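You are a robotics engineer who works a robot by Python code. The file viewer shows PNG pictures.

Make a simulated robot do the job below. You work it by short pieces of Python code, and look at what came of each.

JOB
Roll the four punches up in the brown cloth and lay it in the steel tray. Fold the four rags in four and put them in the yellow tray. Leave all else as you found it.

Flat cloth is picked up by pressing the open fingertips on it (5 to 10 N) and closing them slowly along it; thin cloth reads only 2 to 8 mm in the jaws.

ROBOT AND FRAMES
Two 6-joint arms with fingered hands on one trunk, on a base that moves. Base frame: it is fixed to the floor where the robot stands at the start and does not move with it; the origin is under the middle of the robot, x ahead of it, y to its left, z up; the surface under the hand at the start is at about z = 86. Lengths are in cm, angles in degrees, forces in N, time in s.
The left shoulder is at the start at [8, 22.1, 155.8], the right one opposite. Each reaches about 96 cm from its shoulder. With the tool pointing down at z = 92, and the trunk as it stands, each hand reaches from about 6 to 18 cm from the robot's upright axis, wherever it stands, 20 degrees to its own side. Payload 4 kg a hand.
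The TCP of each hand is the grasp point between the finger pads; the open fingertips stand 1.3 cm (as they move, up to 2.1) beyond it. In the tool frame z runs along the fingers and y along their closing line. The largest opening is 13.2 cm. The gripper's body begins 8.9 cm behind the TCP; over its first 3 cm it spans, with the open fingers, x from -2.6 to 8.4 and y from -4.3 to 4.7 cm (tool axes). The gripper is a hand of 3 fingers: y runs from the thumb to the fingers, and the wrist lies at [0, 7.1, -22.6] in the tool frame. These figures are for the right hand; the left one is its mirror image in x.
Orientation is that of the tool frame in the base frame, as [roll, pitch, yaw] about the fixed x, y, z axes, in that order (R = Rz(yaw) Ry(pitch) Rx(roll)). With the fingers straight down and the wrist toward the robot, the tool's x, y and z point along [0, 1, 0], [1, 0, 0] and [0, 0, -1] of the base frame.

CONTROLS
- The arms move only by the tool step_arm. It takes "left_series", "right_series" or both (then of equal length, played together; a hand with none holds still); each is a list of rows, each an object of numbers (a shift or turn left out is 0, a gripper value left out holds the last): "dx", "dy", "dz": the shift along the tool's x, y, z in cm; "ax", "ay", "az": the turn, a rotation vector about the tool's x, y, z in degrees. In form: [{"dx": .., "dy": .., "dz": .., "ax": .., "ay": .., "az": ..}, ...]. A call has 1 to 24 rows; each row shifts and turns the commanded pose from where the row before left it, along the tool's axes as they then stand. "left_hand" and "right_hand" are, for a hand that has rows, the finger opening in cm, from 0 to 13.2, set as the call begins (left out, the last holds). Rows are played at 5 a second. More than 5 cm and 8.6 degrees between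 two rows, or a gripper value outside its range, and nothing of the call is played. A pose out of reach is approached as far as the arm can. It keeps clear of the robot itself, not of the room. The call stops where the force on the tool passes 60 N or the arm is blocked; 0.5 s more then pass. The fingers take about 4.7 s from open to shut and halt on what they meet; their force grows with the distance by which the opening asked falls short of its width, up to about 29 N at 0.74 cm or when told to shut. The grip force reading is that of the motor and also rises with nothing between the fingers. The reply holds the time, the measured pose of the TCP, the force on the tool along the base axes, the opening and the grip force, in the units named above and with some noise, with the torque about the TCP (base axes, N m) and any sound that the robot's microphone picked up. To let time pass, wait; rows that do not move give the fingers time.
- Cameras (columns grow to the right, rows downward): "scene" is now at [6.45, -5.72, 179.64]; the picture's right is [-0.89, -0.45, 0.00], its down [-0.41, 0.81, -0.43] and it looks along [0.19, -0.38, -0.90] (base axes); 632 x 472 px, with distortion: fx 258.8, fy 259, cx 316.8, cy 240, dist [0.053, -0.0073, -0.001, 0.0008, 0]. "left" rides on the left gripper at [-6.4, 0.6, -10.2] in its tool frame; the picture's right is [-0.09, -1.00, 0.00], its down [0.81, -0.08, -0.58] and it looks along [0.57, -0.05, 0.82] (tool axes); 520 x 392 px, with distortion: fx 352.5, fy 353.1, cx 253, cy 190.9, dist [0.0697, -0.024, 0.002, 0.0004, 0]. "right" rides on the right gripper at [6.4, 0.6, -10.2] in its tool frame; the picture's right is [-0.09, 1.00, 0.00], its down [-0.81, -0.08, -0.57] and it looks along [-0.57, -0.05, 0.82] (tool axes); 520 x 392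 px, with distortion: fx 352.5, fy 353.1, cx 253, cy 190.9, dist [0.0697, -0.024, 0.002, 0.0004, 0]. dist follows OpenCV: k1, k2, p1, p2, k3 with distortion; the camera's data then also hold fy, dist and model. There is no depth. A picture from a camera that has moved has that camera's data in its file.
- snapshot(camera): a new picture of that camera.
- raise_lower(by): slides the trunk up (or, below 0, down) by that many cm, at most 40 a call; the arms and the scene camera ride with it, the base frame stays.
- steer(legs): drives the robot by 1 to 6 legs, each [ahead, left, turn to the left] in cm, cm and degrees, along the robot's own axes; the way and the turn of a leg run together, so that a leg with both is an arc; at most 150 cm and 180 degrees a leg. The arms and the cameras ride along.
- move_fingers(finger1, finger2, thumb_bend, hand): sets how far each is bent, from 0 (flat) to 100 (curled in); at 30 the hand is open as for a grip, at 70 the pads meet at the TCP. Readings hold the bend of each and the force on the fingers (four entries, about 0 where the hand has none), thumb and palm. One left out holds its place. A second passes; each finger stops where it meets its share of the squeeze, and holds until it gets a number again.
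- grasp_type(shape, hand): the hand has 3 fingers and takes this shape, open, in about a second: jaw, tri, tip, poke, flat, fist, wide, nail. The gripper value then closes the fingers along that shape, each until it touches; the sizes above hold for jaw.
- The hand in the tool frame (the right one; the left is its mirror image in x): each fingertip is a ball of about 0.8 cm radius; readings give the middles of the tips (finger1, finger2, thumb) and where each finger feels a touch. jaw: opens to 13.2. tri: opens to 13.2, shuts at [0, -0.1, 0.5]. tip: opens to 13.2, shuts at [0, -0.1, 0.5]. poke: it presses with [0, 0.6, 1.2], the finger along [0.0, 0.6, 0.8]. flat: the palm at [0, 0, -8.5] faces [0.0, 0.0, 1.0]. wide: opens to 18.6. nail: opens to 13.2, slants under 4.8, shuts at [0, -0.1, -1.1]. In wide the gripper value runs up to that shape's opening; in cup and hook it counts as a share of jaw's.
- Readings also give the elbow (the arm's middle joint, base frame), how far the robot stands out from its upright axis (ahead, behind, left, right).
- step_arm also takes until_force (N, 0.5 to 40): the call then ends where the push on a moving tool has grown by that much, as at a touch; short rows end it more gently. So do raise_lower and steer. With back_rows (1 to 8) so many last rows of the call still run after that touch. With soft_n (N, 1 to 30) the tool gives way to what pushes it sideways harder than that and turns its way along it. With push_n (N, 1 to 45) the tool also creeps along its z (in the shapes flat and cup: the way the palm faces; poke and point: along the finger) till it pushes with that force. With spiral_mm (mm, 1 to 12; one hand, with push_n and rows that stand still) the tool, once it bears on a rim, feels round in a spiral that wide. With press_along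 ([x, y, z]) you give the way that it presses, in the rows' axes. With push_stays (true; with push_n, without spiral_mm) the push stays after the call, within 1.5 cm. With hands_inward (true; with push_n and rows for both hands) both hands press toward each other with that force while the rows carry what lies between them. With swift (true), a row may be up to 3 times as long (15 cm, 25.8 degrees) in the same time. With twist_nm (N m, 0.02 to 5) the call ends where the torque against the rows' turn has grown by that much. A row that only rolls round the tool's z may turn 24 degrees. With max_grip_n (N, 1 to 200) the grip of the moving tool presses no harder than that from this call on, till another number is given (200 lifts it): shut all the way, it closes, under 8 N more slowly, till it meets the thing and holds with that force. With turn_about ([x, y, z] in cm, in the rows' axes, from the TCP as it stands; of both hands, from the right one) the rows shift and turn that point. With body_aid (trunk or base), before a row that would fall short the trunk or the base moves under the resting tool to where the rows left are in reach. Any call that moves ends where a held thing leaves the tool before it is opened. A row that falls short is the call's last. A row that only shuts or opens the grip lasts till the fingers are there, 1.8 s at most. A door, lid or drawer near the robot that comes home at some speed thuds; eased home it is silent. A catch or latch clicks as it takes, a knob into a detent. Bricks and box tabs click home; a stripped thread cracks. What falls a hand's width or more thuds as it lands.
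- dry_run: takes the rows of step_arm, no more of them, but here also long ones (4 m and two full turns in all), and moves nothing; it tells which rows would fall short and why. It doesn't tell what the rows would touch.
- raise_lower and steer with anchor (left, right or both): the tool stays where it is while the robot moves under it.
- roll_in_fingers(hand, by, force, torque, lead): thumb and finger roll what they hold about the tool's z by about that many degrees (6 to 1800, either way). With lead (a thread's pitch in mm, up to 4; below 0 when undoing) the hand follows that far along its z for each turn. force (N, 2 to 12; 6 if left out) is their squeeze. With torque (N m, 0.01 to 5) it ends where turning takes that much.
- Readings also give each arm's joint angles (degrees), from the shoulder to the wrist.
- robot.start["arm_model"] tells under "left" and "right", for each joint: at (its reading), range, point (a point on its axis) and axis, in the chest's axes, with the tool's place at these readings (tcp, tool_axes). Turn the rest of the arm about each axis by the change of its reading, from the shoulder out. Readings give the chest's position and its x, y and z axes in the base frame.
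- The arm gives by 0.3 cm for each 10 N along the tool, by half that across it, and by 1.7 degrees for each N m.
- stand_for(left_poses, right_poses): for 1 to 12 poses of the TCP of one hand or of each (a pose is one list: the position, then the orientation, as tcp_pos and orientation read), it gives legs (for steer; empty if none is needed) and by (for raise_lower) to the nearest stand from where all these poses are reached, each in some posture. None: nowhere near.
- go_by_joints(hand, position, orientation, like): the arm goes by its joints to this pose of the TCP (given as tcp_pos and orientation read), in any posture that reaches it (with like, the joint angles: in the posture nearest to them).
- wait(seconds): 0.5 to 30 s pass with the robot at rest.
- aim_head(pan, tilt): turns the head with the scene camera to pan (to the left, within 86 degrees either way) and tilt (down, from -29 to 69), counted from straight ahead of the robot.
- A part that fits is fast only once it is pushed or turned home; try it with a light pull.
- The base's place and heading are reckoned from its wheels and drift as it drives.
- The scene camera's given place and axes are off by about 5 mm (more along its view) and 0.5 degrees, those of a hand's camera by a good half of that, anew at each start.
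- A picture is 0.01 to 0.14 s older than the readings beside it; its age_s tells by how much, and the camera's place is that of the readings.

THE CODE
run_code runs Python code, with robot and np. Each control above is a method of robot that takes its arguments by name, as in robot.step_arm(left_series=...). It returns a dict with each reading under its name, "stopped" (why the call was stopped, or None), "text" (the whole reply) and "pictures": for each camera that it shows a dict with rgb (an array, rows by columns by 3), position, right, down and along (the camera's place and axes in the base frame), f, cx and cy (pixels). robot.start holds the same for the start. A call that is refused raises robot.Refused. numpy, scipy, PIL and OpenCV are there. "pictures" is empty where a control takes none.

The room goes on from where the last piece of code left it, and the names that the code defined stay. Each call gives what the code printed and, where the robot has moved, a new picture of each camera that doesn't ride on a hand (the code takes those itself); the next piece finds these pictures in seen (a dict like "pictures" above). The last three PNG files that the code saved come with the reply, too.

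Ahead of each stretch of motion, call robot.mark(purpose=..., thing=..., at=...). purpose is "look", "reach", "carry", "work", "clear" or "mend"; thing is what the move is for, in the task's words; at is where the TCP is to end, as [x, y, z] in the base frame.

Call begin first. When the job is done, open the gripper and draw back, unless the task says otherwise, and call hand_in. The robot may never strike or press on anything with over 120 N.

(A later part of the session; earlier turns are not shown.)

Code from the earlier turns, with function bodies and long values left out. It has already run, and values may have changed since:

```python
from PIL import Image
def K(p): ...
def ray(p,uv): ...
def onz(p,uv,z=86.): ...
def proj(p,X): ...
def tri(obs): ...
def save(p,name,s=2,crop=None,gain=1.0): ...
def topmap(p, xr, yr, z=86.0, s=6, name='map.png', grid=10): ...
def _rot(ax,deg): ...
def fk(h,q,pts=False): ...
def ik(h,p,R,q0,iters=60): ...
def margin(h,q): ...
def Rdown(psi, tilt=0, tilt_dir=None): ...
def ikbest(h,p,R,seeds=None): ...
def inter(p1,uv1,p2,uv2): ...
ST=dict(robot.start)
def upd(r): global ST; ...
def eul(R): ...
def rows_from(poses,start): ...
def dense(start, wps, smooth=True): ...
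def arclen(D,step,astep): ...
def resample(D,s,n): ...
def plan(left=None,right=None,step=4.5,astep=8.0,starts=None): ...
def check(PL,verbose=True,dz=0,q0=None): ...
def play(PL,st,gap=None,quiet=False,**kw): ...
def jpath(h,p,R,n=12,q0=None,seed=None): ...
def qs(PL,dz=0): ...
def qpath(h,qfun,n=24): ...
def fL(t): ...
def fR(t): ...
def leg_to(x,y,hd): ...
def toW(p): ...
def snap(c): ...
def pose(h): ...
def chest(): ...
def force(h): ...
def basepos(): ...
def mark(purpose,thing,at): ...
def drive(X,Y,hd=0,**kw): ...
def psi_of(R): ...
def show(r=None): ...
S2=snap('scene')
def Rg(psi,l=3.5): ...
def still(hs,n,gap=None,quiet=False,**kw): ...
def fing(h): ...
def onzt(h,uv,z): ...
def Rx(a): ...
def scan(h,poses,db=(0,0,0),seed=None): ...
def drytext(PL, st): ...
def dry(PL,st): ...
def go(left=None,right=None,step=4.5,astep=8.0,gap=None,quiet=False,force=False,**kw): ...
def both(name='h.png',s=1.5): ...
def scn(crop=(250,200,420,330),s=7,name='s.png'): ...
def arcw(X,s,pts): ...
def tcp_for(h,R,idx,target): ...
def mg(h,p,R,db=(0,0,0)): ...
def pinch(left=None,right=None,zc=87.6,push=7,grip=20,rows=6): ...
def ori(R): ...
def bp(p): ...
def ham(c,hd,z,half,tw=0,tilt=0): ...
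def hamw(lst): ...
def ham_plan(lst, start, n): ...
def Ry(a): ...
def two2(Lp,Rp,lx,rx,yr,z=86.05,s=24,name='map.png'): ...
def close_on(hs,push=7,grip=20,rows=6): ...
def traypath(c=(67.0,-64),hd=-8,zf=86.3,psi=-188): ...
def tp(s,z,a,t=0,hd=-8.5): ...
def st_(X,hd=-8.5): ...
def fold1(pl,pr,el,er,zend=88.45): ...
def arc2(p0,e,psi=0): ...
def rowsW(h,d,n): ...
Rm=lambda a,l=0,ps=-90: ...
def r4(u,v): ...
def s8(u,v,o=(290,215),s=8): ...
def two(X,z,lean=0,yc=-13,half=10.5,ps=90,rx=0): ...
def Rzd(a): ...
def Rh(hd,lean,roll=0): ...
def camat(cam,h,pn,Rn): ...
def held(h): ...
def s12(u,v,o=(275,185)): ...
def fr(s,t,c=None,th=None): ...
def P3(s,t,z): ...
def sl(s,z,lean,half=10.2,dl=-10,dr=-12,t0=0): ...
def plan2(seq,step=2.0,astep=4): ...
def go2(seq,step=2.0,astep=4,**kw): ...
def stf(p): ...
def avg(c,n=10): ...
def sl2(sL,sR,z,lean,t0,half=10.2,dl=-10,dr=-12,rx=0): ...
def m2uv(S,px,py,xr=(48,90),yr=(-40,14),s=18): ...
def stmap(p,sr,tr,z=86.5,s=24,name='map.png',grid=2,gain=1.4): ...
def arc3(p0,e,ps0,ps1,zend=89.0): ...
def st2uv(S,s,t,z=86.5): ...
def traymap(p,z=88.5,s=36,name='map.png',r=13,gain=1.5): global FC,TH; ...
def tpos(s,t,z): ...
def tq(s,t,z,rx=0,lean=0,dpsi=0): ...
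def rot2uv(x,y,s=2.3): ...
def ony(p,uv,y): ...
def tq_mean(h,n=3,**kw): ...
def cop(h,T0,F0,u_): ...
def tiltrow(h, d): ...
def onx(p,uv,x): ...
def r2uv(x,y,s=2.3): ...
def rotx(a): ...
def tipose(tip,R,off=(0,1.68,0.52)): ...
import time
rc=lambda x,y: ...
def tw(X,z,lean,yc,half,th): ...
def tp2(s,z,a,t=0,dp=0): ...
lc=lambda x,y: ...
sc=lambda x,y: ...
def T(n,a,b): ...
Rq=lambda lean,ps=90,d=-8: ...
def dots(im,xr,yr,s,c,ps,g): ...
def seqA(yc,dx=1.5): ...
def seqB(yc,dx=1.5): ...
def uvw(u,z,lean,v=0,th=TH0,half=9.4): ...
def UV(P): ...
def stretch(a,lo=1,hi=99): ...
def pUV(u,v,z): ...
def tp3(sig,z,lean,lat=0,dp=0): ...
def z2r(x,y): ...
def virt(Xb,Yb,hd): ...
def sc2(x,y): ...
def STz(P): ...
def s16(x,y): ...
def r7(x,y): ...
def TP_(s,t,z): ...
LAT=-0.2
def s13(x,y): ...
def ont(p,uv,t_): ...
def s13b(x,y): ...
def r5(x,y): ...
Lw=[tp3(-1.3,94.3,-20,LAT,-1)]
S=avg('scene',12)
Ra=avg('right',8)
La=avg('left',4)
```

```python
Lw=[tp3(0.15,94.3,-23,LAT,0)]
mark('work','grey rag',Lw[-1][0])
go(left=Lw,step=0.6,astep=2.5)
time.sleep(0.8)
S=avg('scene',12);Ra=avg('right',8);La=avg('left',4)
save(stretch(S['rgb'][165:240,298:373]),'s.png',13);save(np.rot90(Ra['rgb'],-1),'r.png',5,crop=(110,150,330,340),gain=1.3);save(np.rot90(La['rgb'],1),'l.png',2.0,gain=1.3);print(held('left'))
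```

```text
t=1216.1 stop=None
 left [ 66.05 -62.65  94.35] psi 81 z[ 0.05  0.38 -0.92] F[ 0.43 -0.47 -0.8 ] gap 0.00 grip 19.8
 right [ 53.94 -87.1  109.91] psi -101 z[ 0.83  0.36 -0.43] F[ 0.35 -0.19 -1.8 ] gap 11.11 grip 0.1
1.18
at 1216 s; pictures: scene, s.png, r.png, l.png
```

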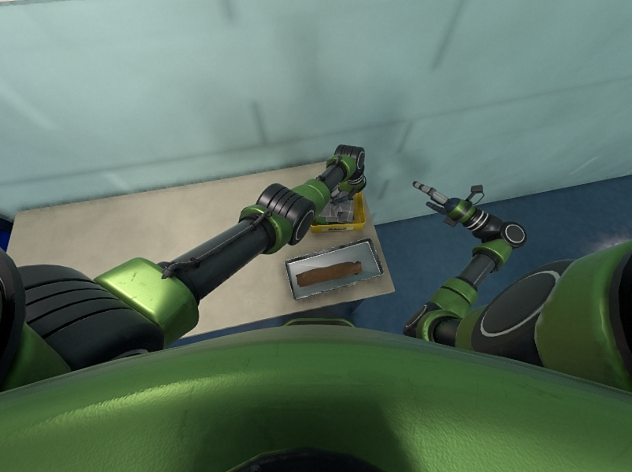

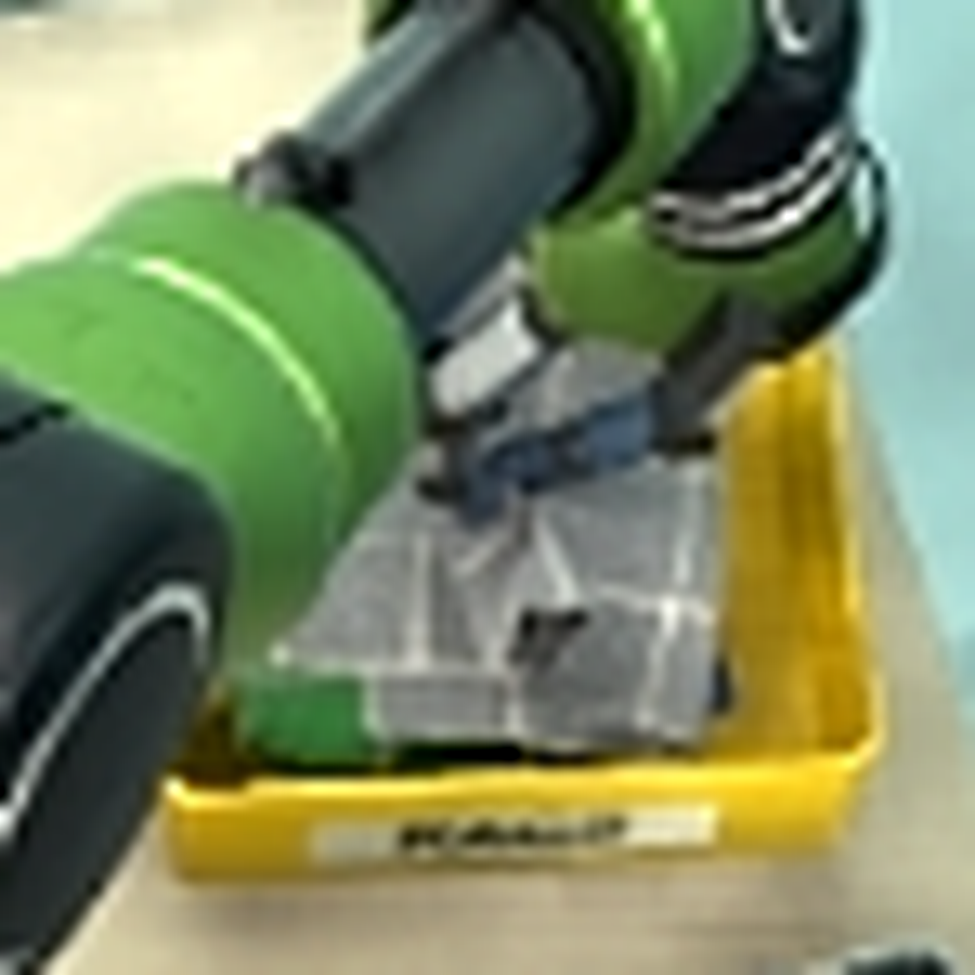

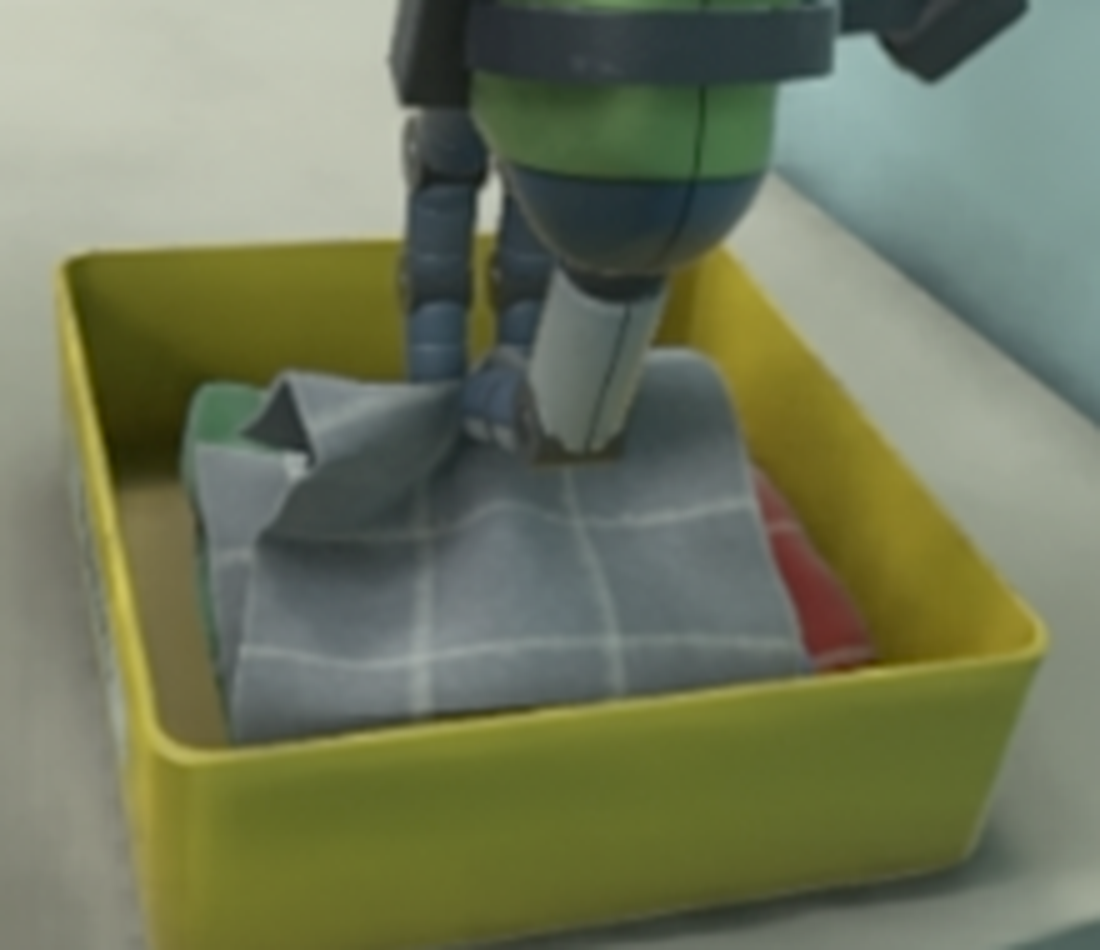

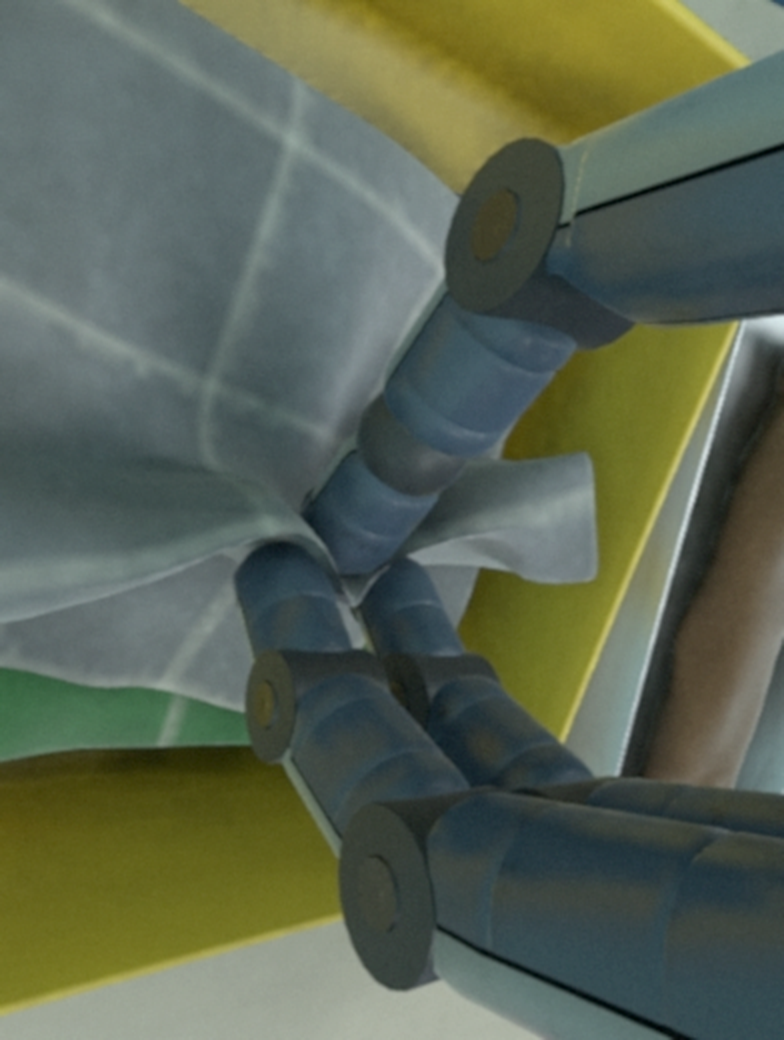

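```python
mark('clear','grey rag',tp3(0.3,95.2,-25,LAT,0)[0])
go(left=[tp3(0.3,95.2,-25,LAT,0)],step=1.0,quiet=True)
still(['left'],4,gap={'left':3.0})
time.sleep(0.8)
S=avg('scene',12);Ra=avg('right',8);La=avg('left',4)
save(stretch(S['rgb'][165:240,298:373]),'s.png',13);save(np.rot90(Ra['rgb'],-1),'r.png',5,crop=(110,150,330,340),gain=1.3);save(np.rot90(La['rgb'],1),'l.png',2.0,gain=1.3)
```

```text
t=1218.4 stop=None
 left [ 65.96 -62.73  95.21] psi 82 z[ 0.06  0.42 -0.9 ] F[ 1.22 -0.68 -1.3 ] gap 3.13 grip 0.1
 right [ 53.94 -87.09 109.91] psi -101 z[ 0.83  0.36 -0.43] F[ 0.67 -0.03 -1.8 ] gap 11.11 grip 0.0
at 1218 s; pictures: scene, s.png, r.png, l.png
```

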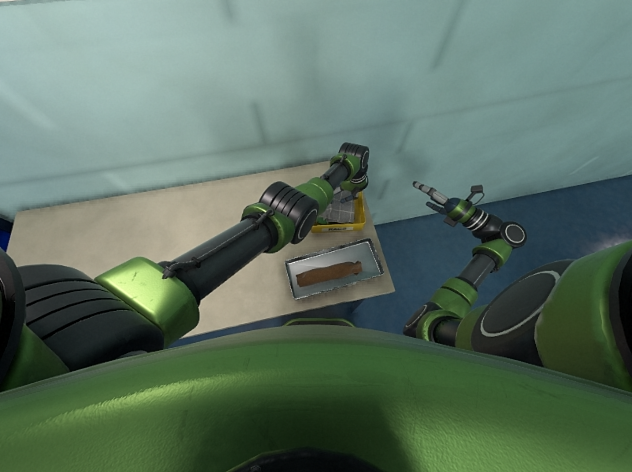

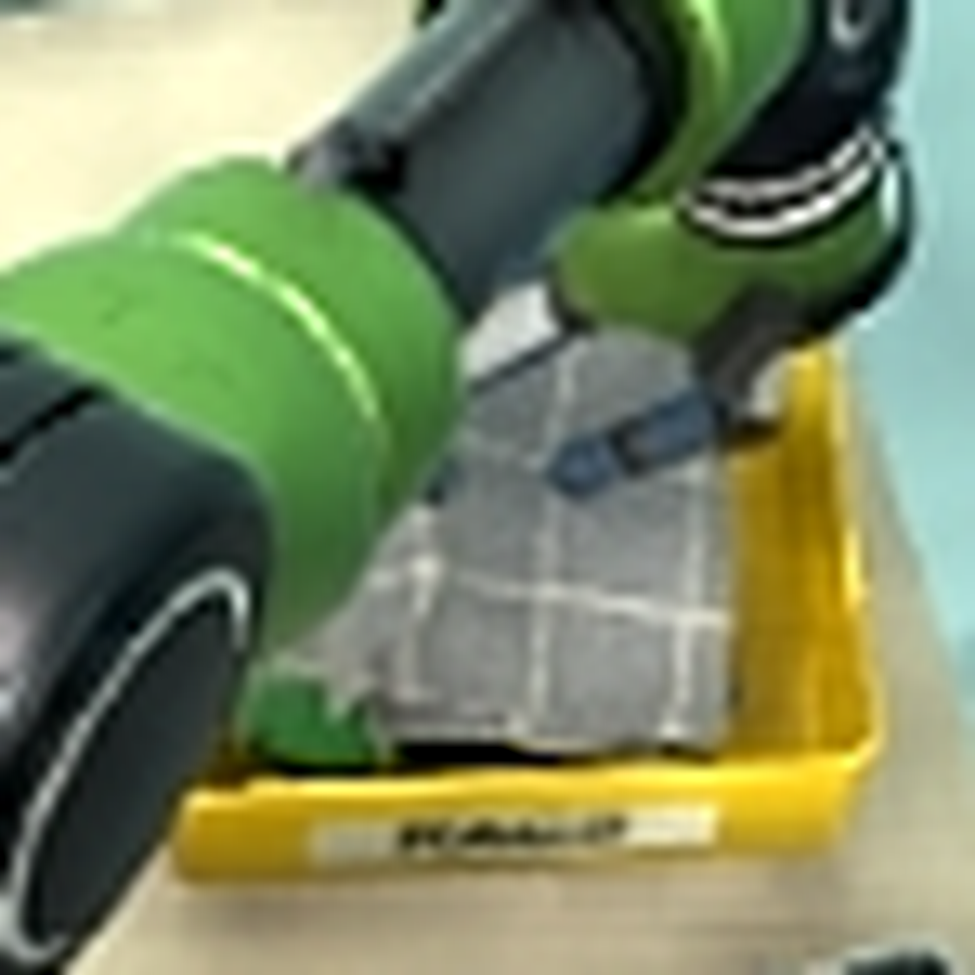

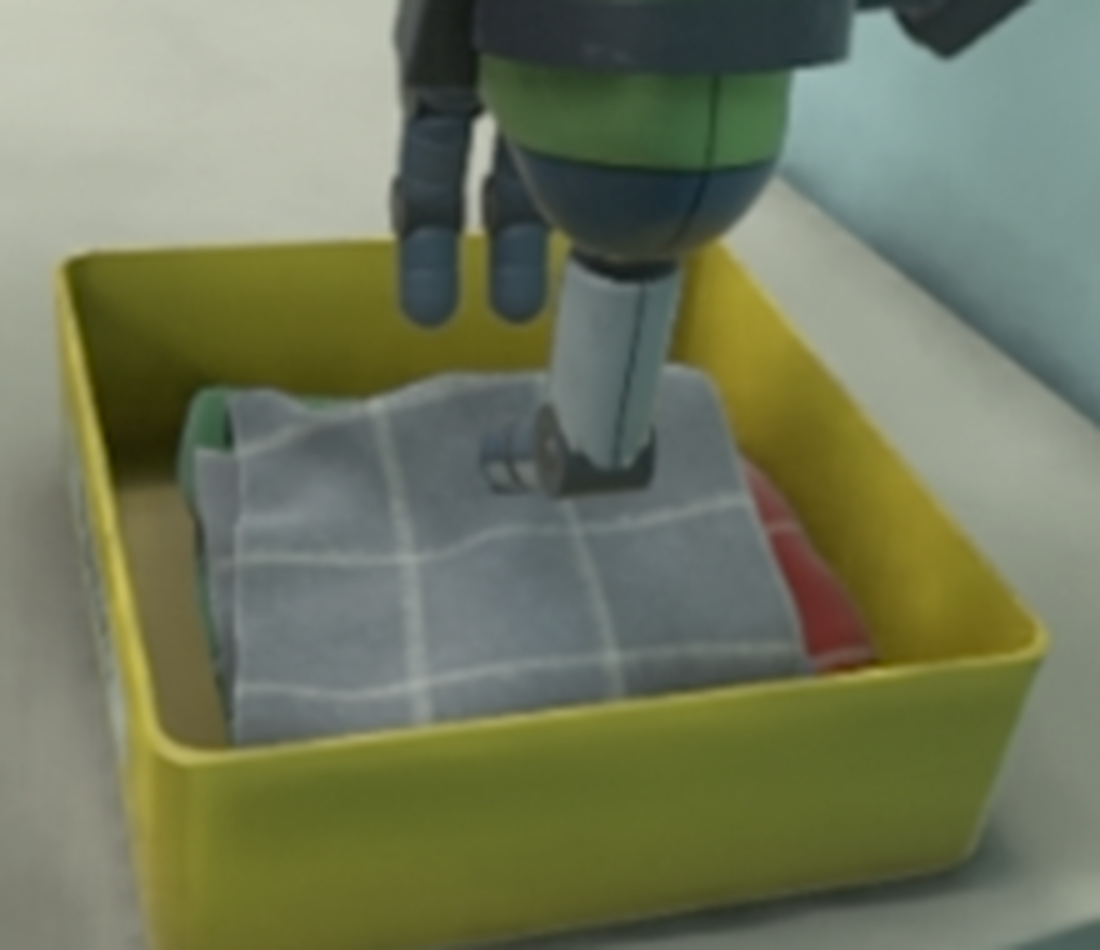

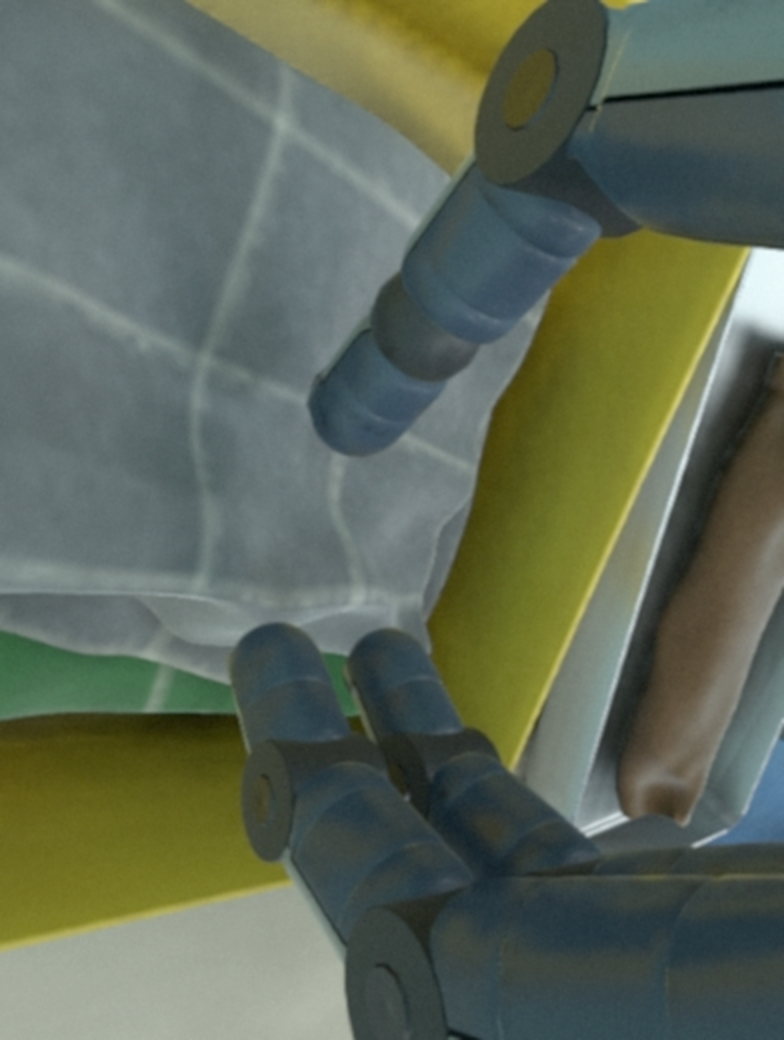

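```python
Lw=[tp3(-1.5,98.5,-16,0.3,0),tp3(-8,101,6,1.5,0)]
mark('clear','grey rag',Lw[-1][0])
go(left=Lw,step=2.5,astep=6)
time.sleep(0.6)
S=avg('scene',12);Ra=avg('right',8);La=avg('left',6)
save(stretch(S['rgb'][165:240,298:373]),'s.png',13);save(np.rot90(Ra['rgb'],-1),'r.png',5,crop=(110,150,330,340),gain=1.3);save(np.rot90(La['rgb'],1),'l.png',2.0,gain=1.3)
```

```text
t=1221.0 stop=None
 left [ 68.85 -54.77 100.99] psi 81 z[-0.02 -0.1  -0.99] F[-0.22  0.01  1.2 ] gap 3.13 grip 0.0
 right [ 53.94 -87.07 109.92] psi -101 z[ 0.83  0.37 -0.43] F[ 0.21 -0.23 -1.9 ] gap 11.11 grip 0.1
at 1221 s; pictures: scene, s.png, r.png, l.png
```

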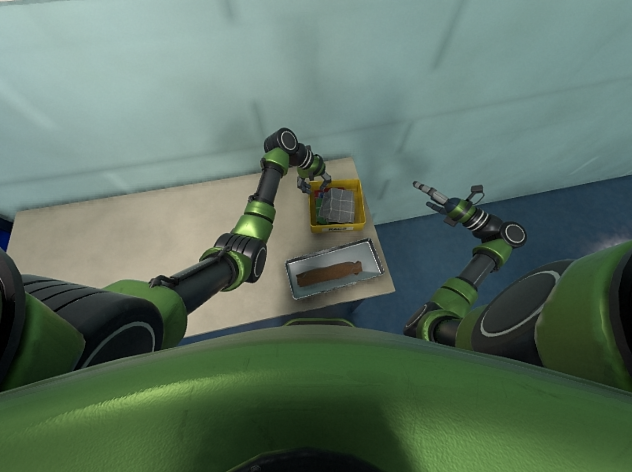

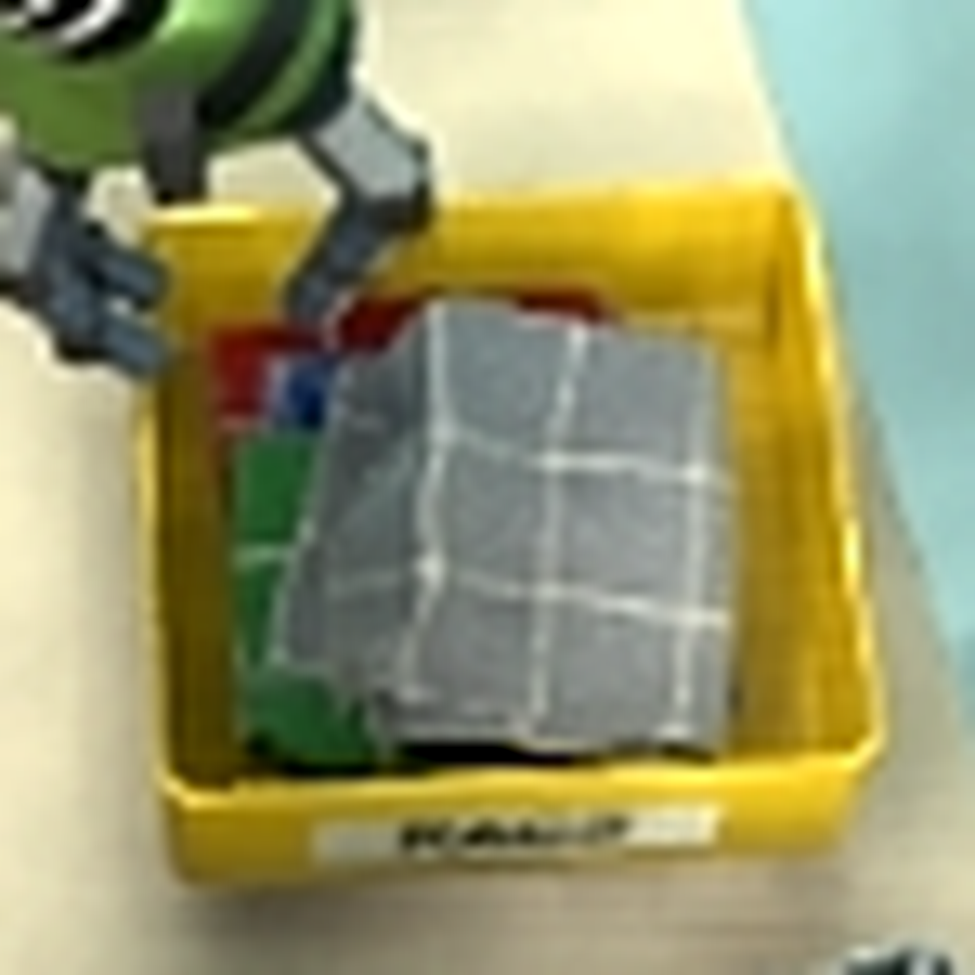

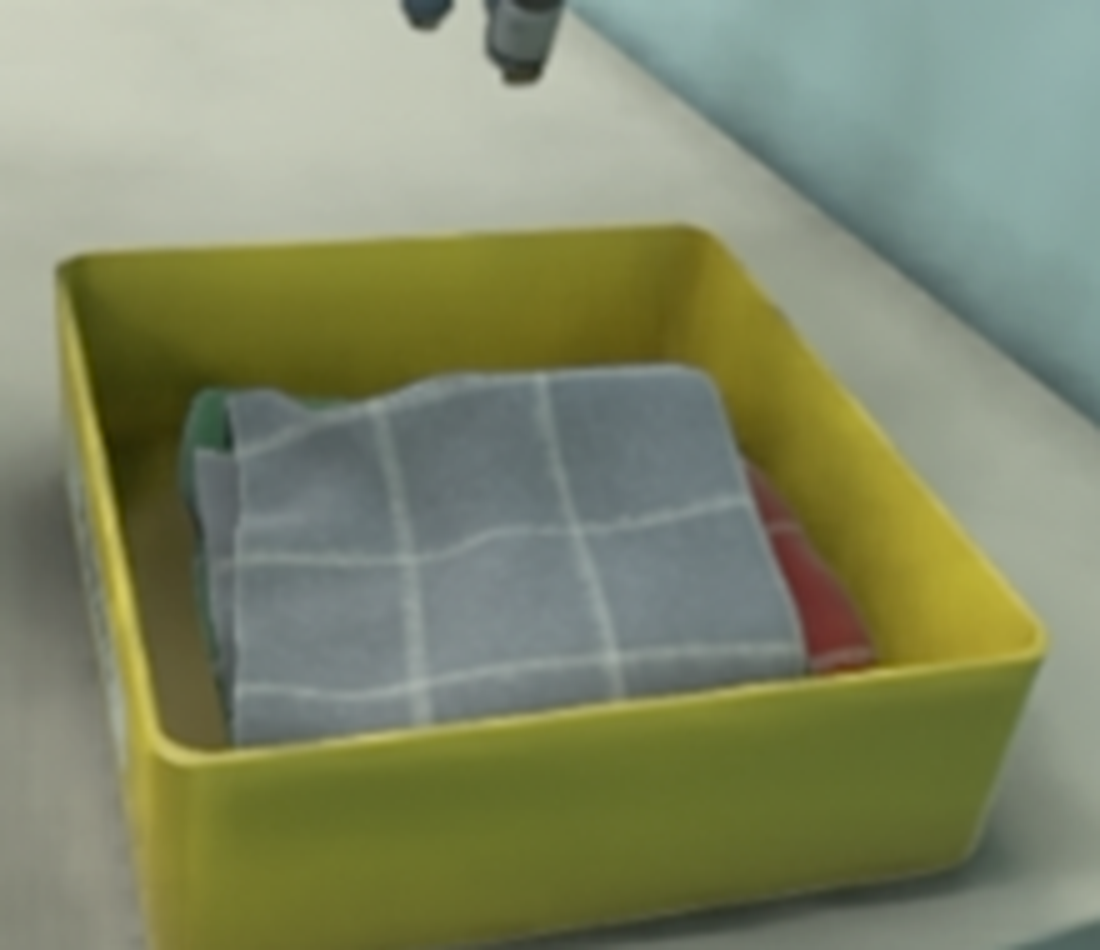

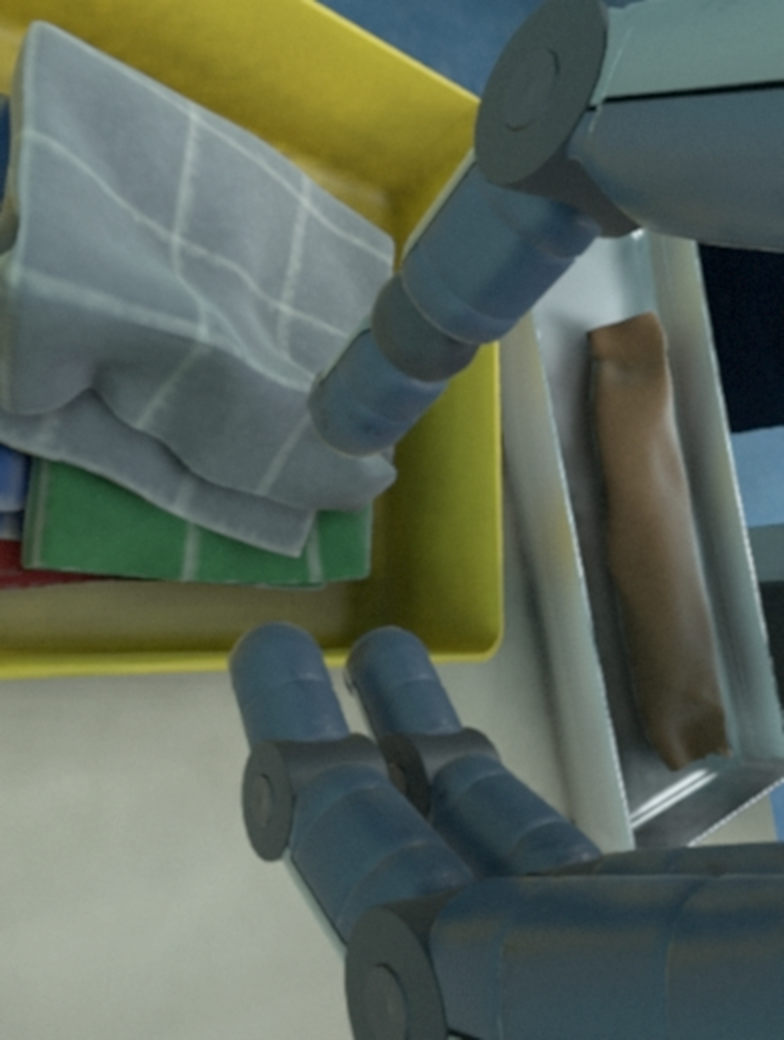

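```python
for nm,obs in (('l5 x l2',[(S,s13b(440,432)),(La,rot2uv(203,335,s=2.0)),(Ra,r5(540,377))]),('l5 x l1',[(S,s13b(432,570)),(La,rot2uv(315,398,s=2.0)),(Ra,r5(378,408))]),('l5 far',[(S,s13b(437,305)),(La,rot2uv(10,272,s=2.0)),(Ra,r5(680,367))]),('l4 x l2',[(S,s13b(552,458)),(La,rot2uv(175,250,s=2.0)),(Ra,r5(577,528))]),('l4 x l1',[(S,s13b(545,590)),(La,rot2uv(285,310,s=2.0)),(Ra,r5(410,560))]),('c x l2',[(S,s13b(697,472)),(La,rot2uv(193,115,s=2.0)),(Ra,r5(615,658))]),('hem l1',[(S,s13b(325,588)),(La,rot2uv(259,492,s=2.0))]),('top corner',[(S,s13b(335,705)),(La,rot2uv(395,478,s=2.0)),(Ra,r5(228,395))]),('inner bottom corner',[(S,s13b(268,668)),(La,rot2uv(300,555,s=2.0))])):
    X,e=tri(obs);print(nm,STz(X),np.round(e,2))
```

```text
l5 x l2 [ 1.48  1.6  93.08] [0.37 0.29 0.61]
l5 x l1 [-2.61  2.17 92.1 ] [0.38 0.33 0.57]
l5 far [ 5.77  1.45 93.09] [0.31 0.07 0.25]
l4 x l2 [ 1.67 -1.88 90.79] [0.26 0.39 0.6 ]
l4 x l1 [-2.44 -1.44 89.99] [0.21 0.38 0.53]
c x l2 [ 1.18 -6.44 90.49] [0.29 0.32 0.57]
hem l1 [-2.19  5.12 89.73] [0.01 0.01]
top corner [-6.26  4.66 91.3 ] [0.69 0.44 0.73]
inner bottom corner [-4.32  6.96 88.78] [0.06 0.06]
at 1221 s; pictures: none, as the robot has not moved
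```

```python
mark('work','grey rag',tp3(-1.8,90.9,-8,3.2,0)[0])
go(left=[tp3(-3,98.5,-2,2.8,0),tp3(-0.8,95.6,-8,3.2,0)],step=1.3,astep=4,gap={'left':0.0},max_grip_n=10,quiet=True)
print(ST['left_fingertips'])
go(left=[tp3(-0.9,94.2,-8,3.2,0),tp3(-1.7,92,-8,3.2,0),tp3(-1.8,90.7,-8,3.2,0)],step=0.45,until_force=4)
time.sleep(0.4)
Ra=avg('right',8);La=avg('left',6)
save(np.rot90(Ra['rgb'],-1),'r.png',5,crop=(110,150,330,340),gain=1.3);save(np.rot90(La['rgb'],1),'l.png',2.0,gain=1.3)
```

```text
[[-1.17, 0.28, 0.51], [1.14, 0.49, 0.46], [-0.04, -0.45, 0.23]]
left hand would fall short: row 9, 11 (row 9: the arm is stretched; short by 0.5 cm and 0.0 degrees; the last pose is in reach with the trunk moved by -15.0 cm; with body_aid the robot looks for a place from which the rows are in reach)
left rows 12 min margin 11 err 1.74 maxjump 6 end q [-23.  45.   0.  22.  34. -57.  99.]
Traceback (most recent call last):
  File "code401", line 4, in <module>
    go(left=[tp3(-0.9,94.2,-8,3.2,0),tp3(-1.7,92,-8,3.2,0),tp3(-1.8,90.7,-8,3.2,0)],step=0.45,until_force=4)
    ~~^^^^^^^^^^^^^^^^^^^^^^^^^^^^^^^^^^^^^^^^^^^^^^^^^^^^^^^^^^^^^^^^^^^^^^^^^^^^^^^^^^^^^^^^^^^^^^^^^^^^^^
  File "code42", line 13, in go
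    print(t);check(PL);raise RuntimeError('path not reachable')
                       ^^^^^^^^^^^^^^^^^^^^^^^^^^^^^^^^^^^^^^^^
RuntimeError: path not reachable
at 1223 s; pictures: scene
```

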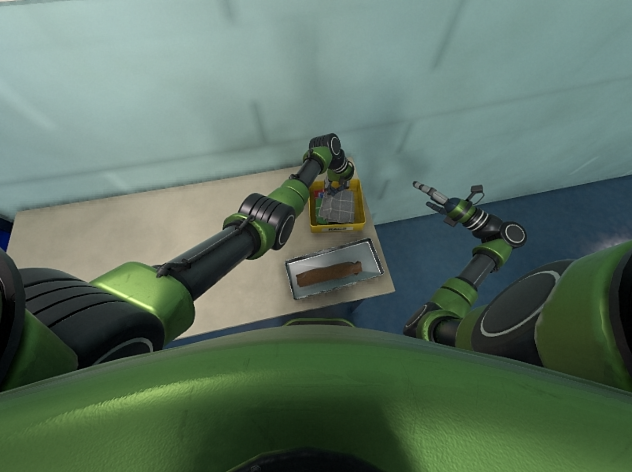

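```python
Rp_=Rdown(81.5,10,-40)
Lw=[(TP_(3.2,1.0,94.3),Rdown(81.5,4,-20)),(TP_(3.2,1.7,92),Rp_),(TP_(3.2,1.9,90.7),Rp_)]
go(left=Lw,step=0.45,astep=2.5,until_force=4)
time.sleep(0.4)
Ra=avg('right',8);La=avg('left',6)
save(np.rot90(Ra['rgb'],-1),'r.png',5,crop=(110,150,330,340),gain=1.3);save(np.rot90(La['rgb'],1),'l.png',2.0,gain=1.3)
```

```text
t=1226.7 stop=None
 left [ 69.65 -61.11  90.65] psi 81 z[ 0.13 -0.11 -0.98] F[-1.19  0.32  1.3 ] gap 0.00 grip 10.4
 right [ 53.94 -87.08 109.92] psi -101 z[ 0.83  0.36 -0.43] F[ 0.38 -0.55 -1.6 ] gap 11.11 grip 0.1
at 1227 s; pictures: scene, r.png, l.png
```

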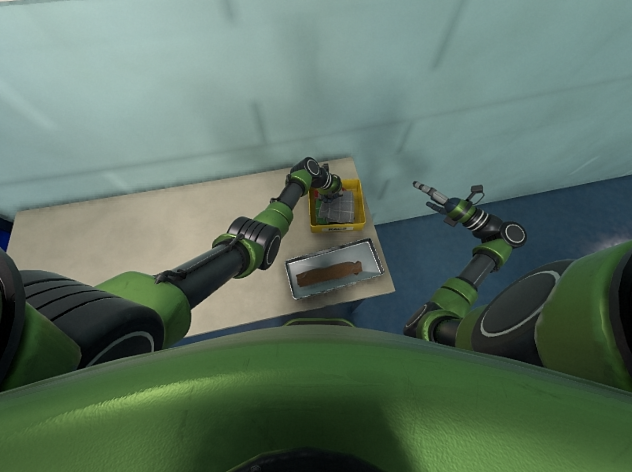

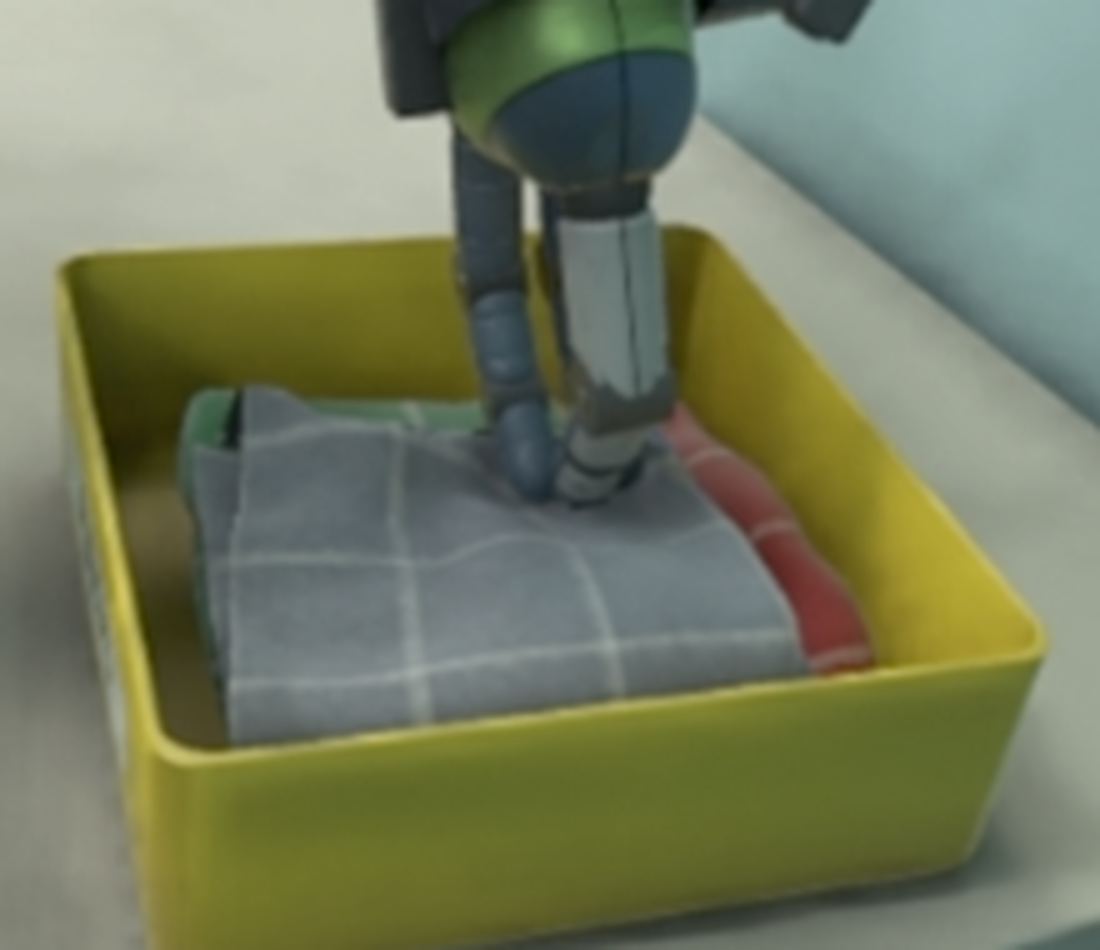

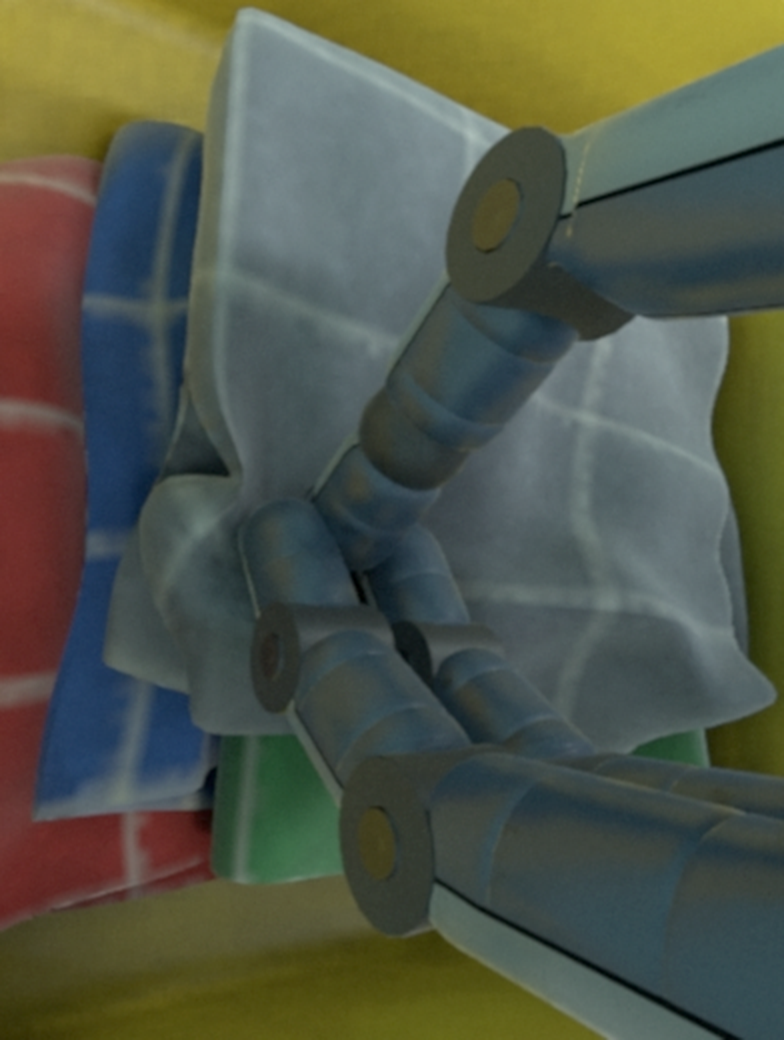

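```python
Lw=[(TP_(3.0,2.1,94.5),Rp_),tp3(-8,101,6,1.5,0)]
mark('clear','grey rag',Lw[-1][0])
go(left=Lw[:1],step=1.5,quiet=True)
go(left=Lw[1:],step=2.5,astep=6,gap={'left':6},max_grip_n=20)
time.sleep(1.0)
S=avg('scene',12);Ra=avg('right',8);La=avg('left',6)
save(stretch(S['rgb'][165:240,298:373]),'s.png',13);save(np.rot90(Ra['rgb'],-1),'r.png',5,crop=(110,150,330,340),gain=1.3);save(np.rot90(La['rgb'],1),'l.png',2.0,gain=1.3)
```

```text
t=1229.3 stop=None
 left [ 68.88 -54.79 100.99] psi 82 z[-0.01 -0.1  -0.99] F[-0.83 -0.68 -0.2 ] gap 5.97 grip 0.1
 right [ 53.95 -87.05 109.93] psi -101 z[ 0.83  0.36 -0.43] F[ 0.44 -0.24 -1.7 ] gap 11.11 grip 0.1
at 1229 s; pictures: scene, s.png, r.png, l.png
```

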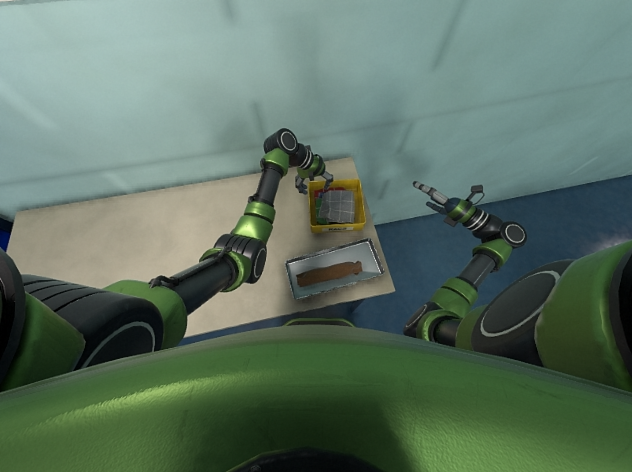

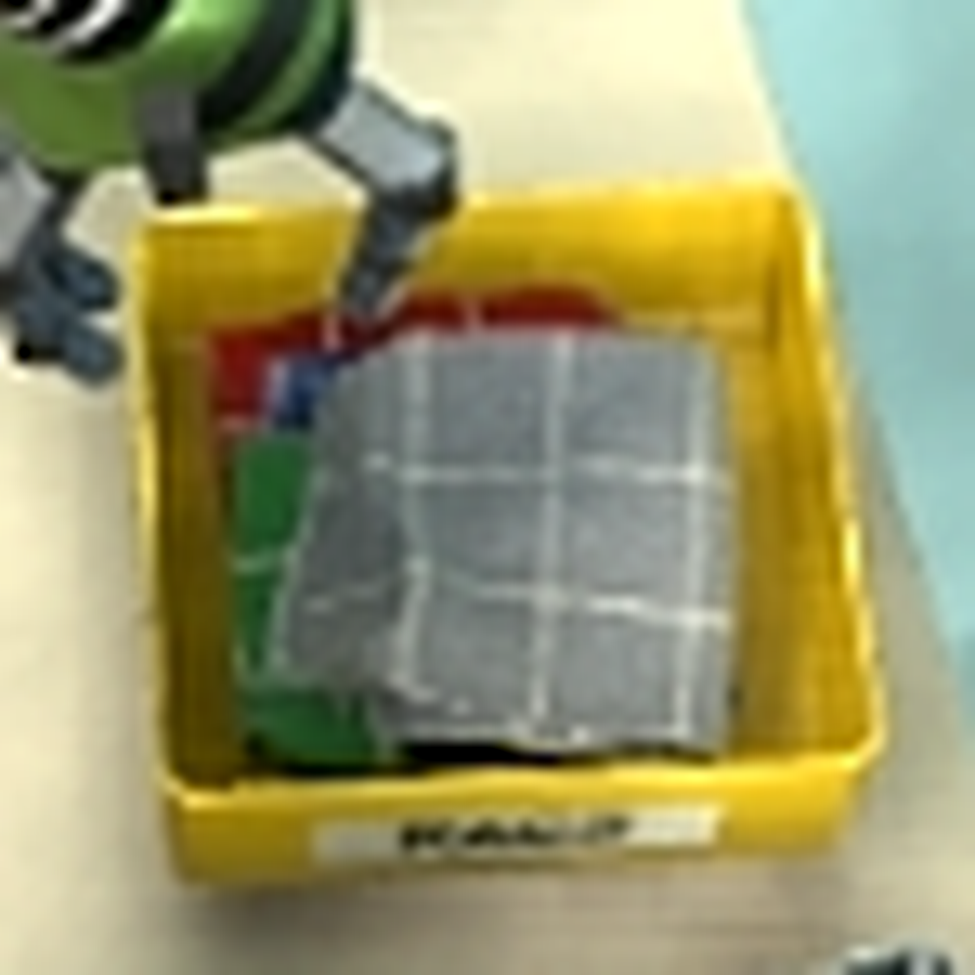

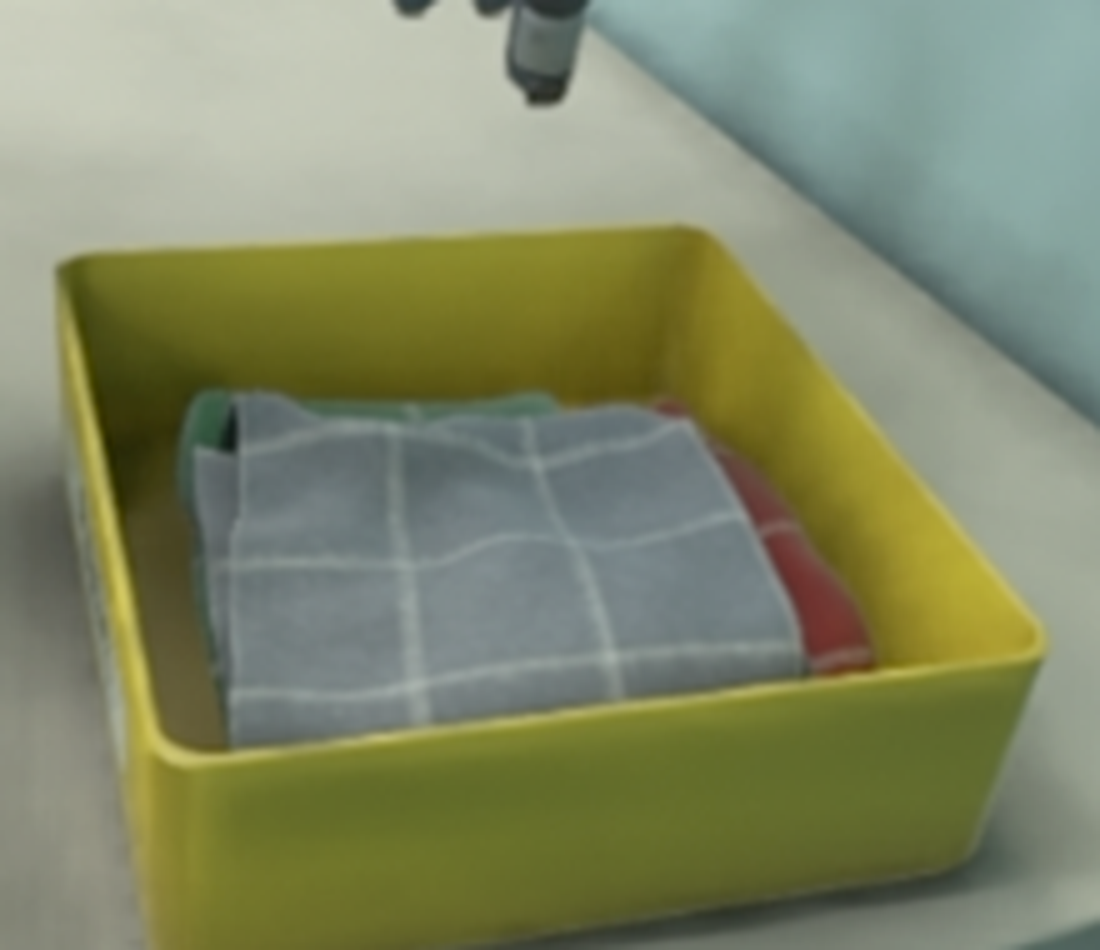

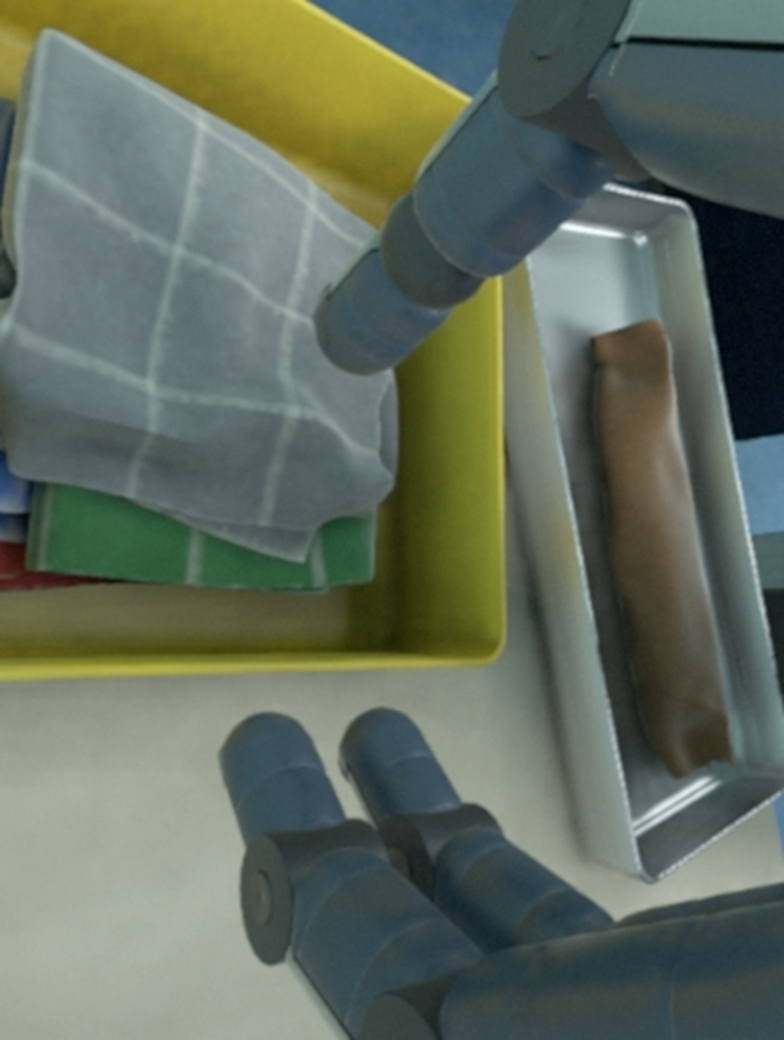

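```python
Lw=[([63,-42,104],Rdown(81,6,-60)),([56,-28,105],Rdown(80,14,-15))]
mark('clear','grey rag',Lw[-1][0])
go(left=Lw,gap={'left':11})
time.sleep(2.0)
S=avg('scene',16);Ra=avg('right',10)
save(S,'s.png',7,crop=(270,165,410,310),gain=1.2)
save(np.rot90(Ra['rgb'],-1),'r.png',2.3,gain=1.3)
a=topmap(S,(26,92),(-80,-34),z=89.5,s=9,name=None,grid=10);b=topmap(S2,(26,92),(-80,-34),z=89.5,s=9,name=None,grid=10)
im=Image.new('RGB',(a.width*2,a.height));im.paste(b,(0,0));im.paste(a,(a.width,0));im=im.resize((int(im.width*1.4),int(im.height*1.4)),Image.LANCZOS);im.save('m.png')
```

```text
t=1231.4 stop=None
 left [ 56.11 -27.97 105.08] psi 80 z[ 0.23 -0.06 -0.97] F[-1.25  1.04 -0.3 ] gap 10.99 grip 0.1
 right [ 53.97 -87.02 109.93] psi -101 z[ 0.83  0.36 -0.43] F[ 0.57 -0.2  -1.7 ] gap 11.11 grip 0.1
at 1231 s; pictures: scene, s.png, r.png, m.png
```

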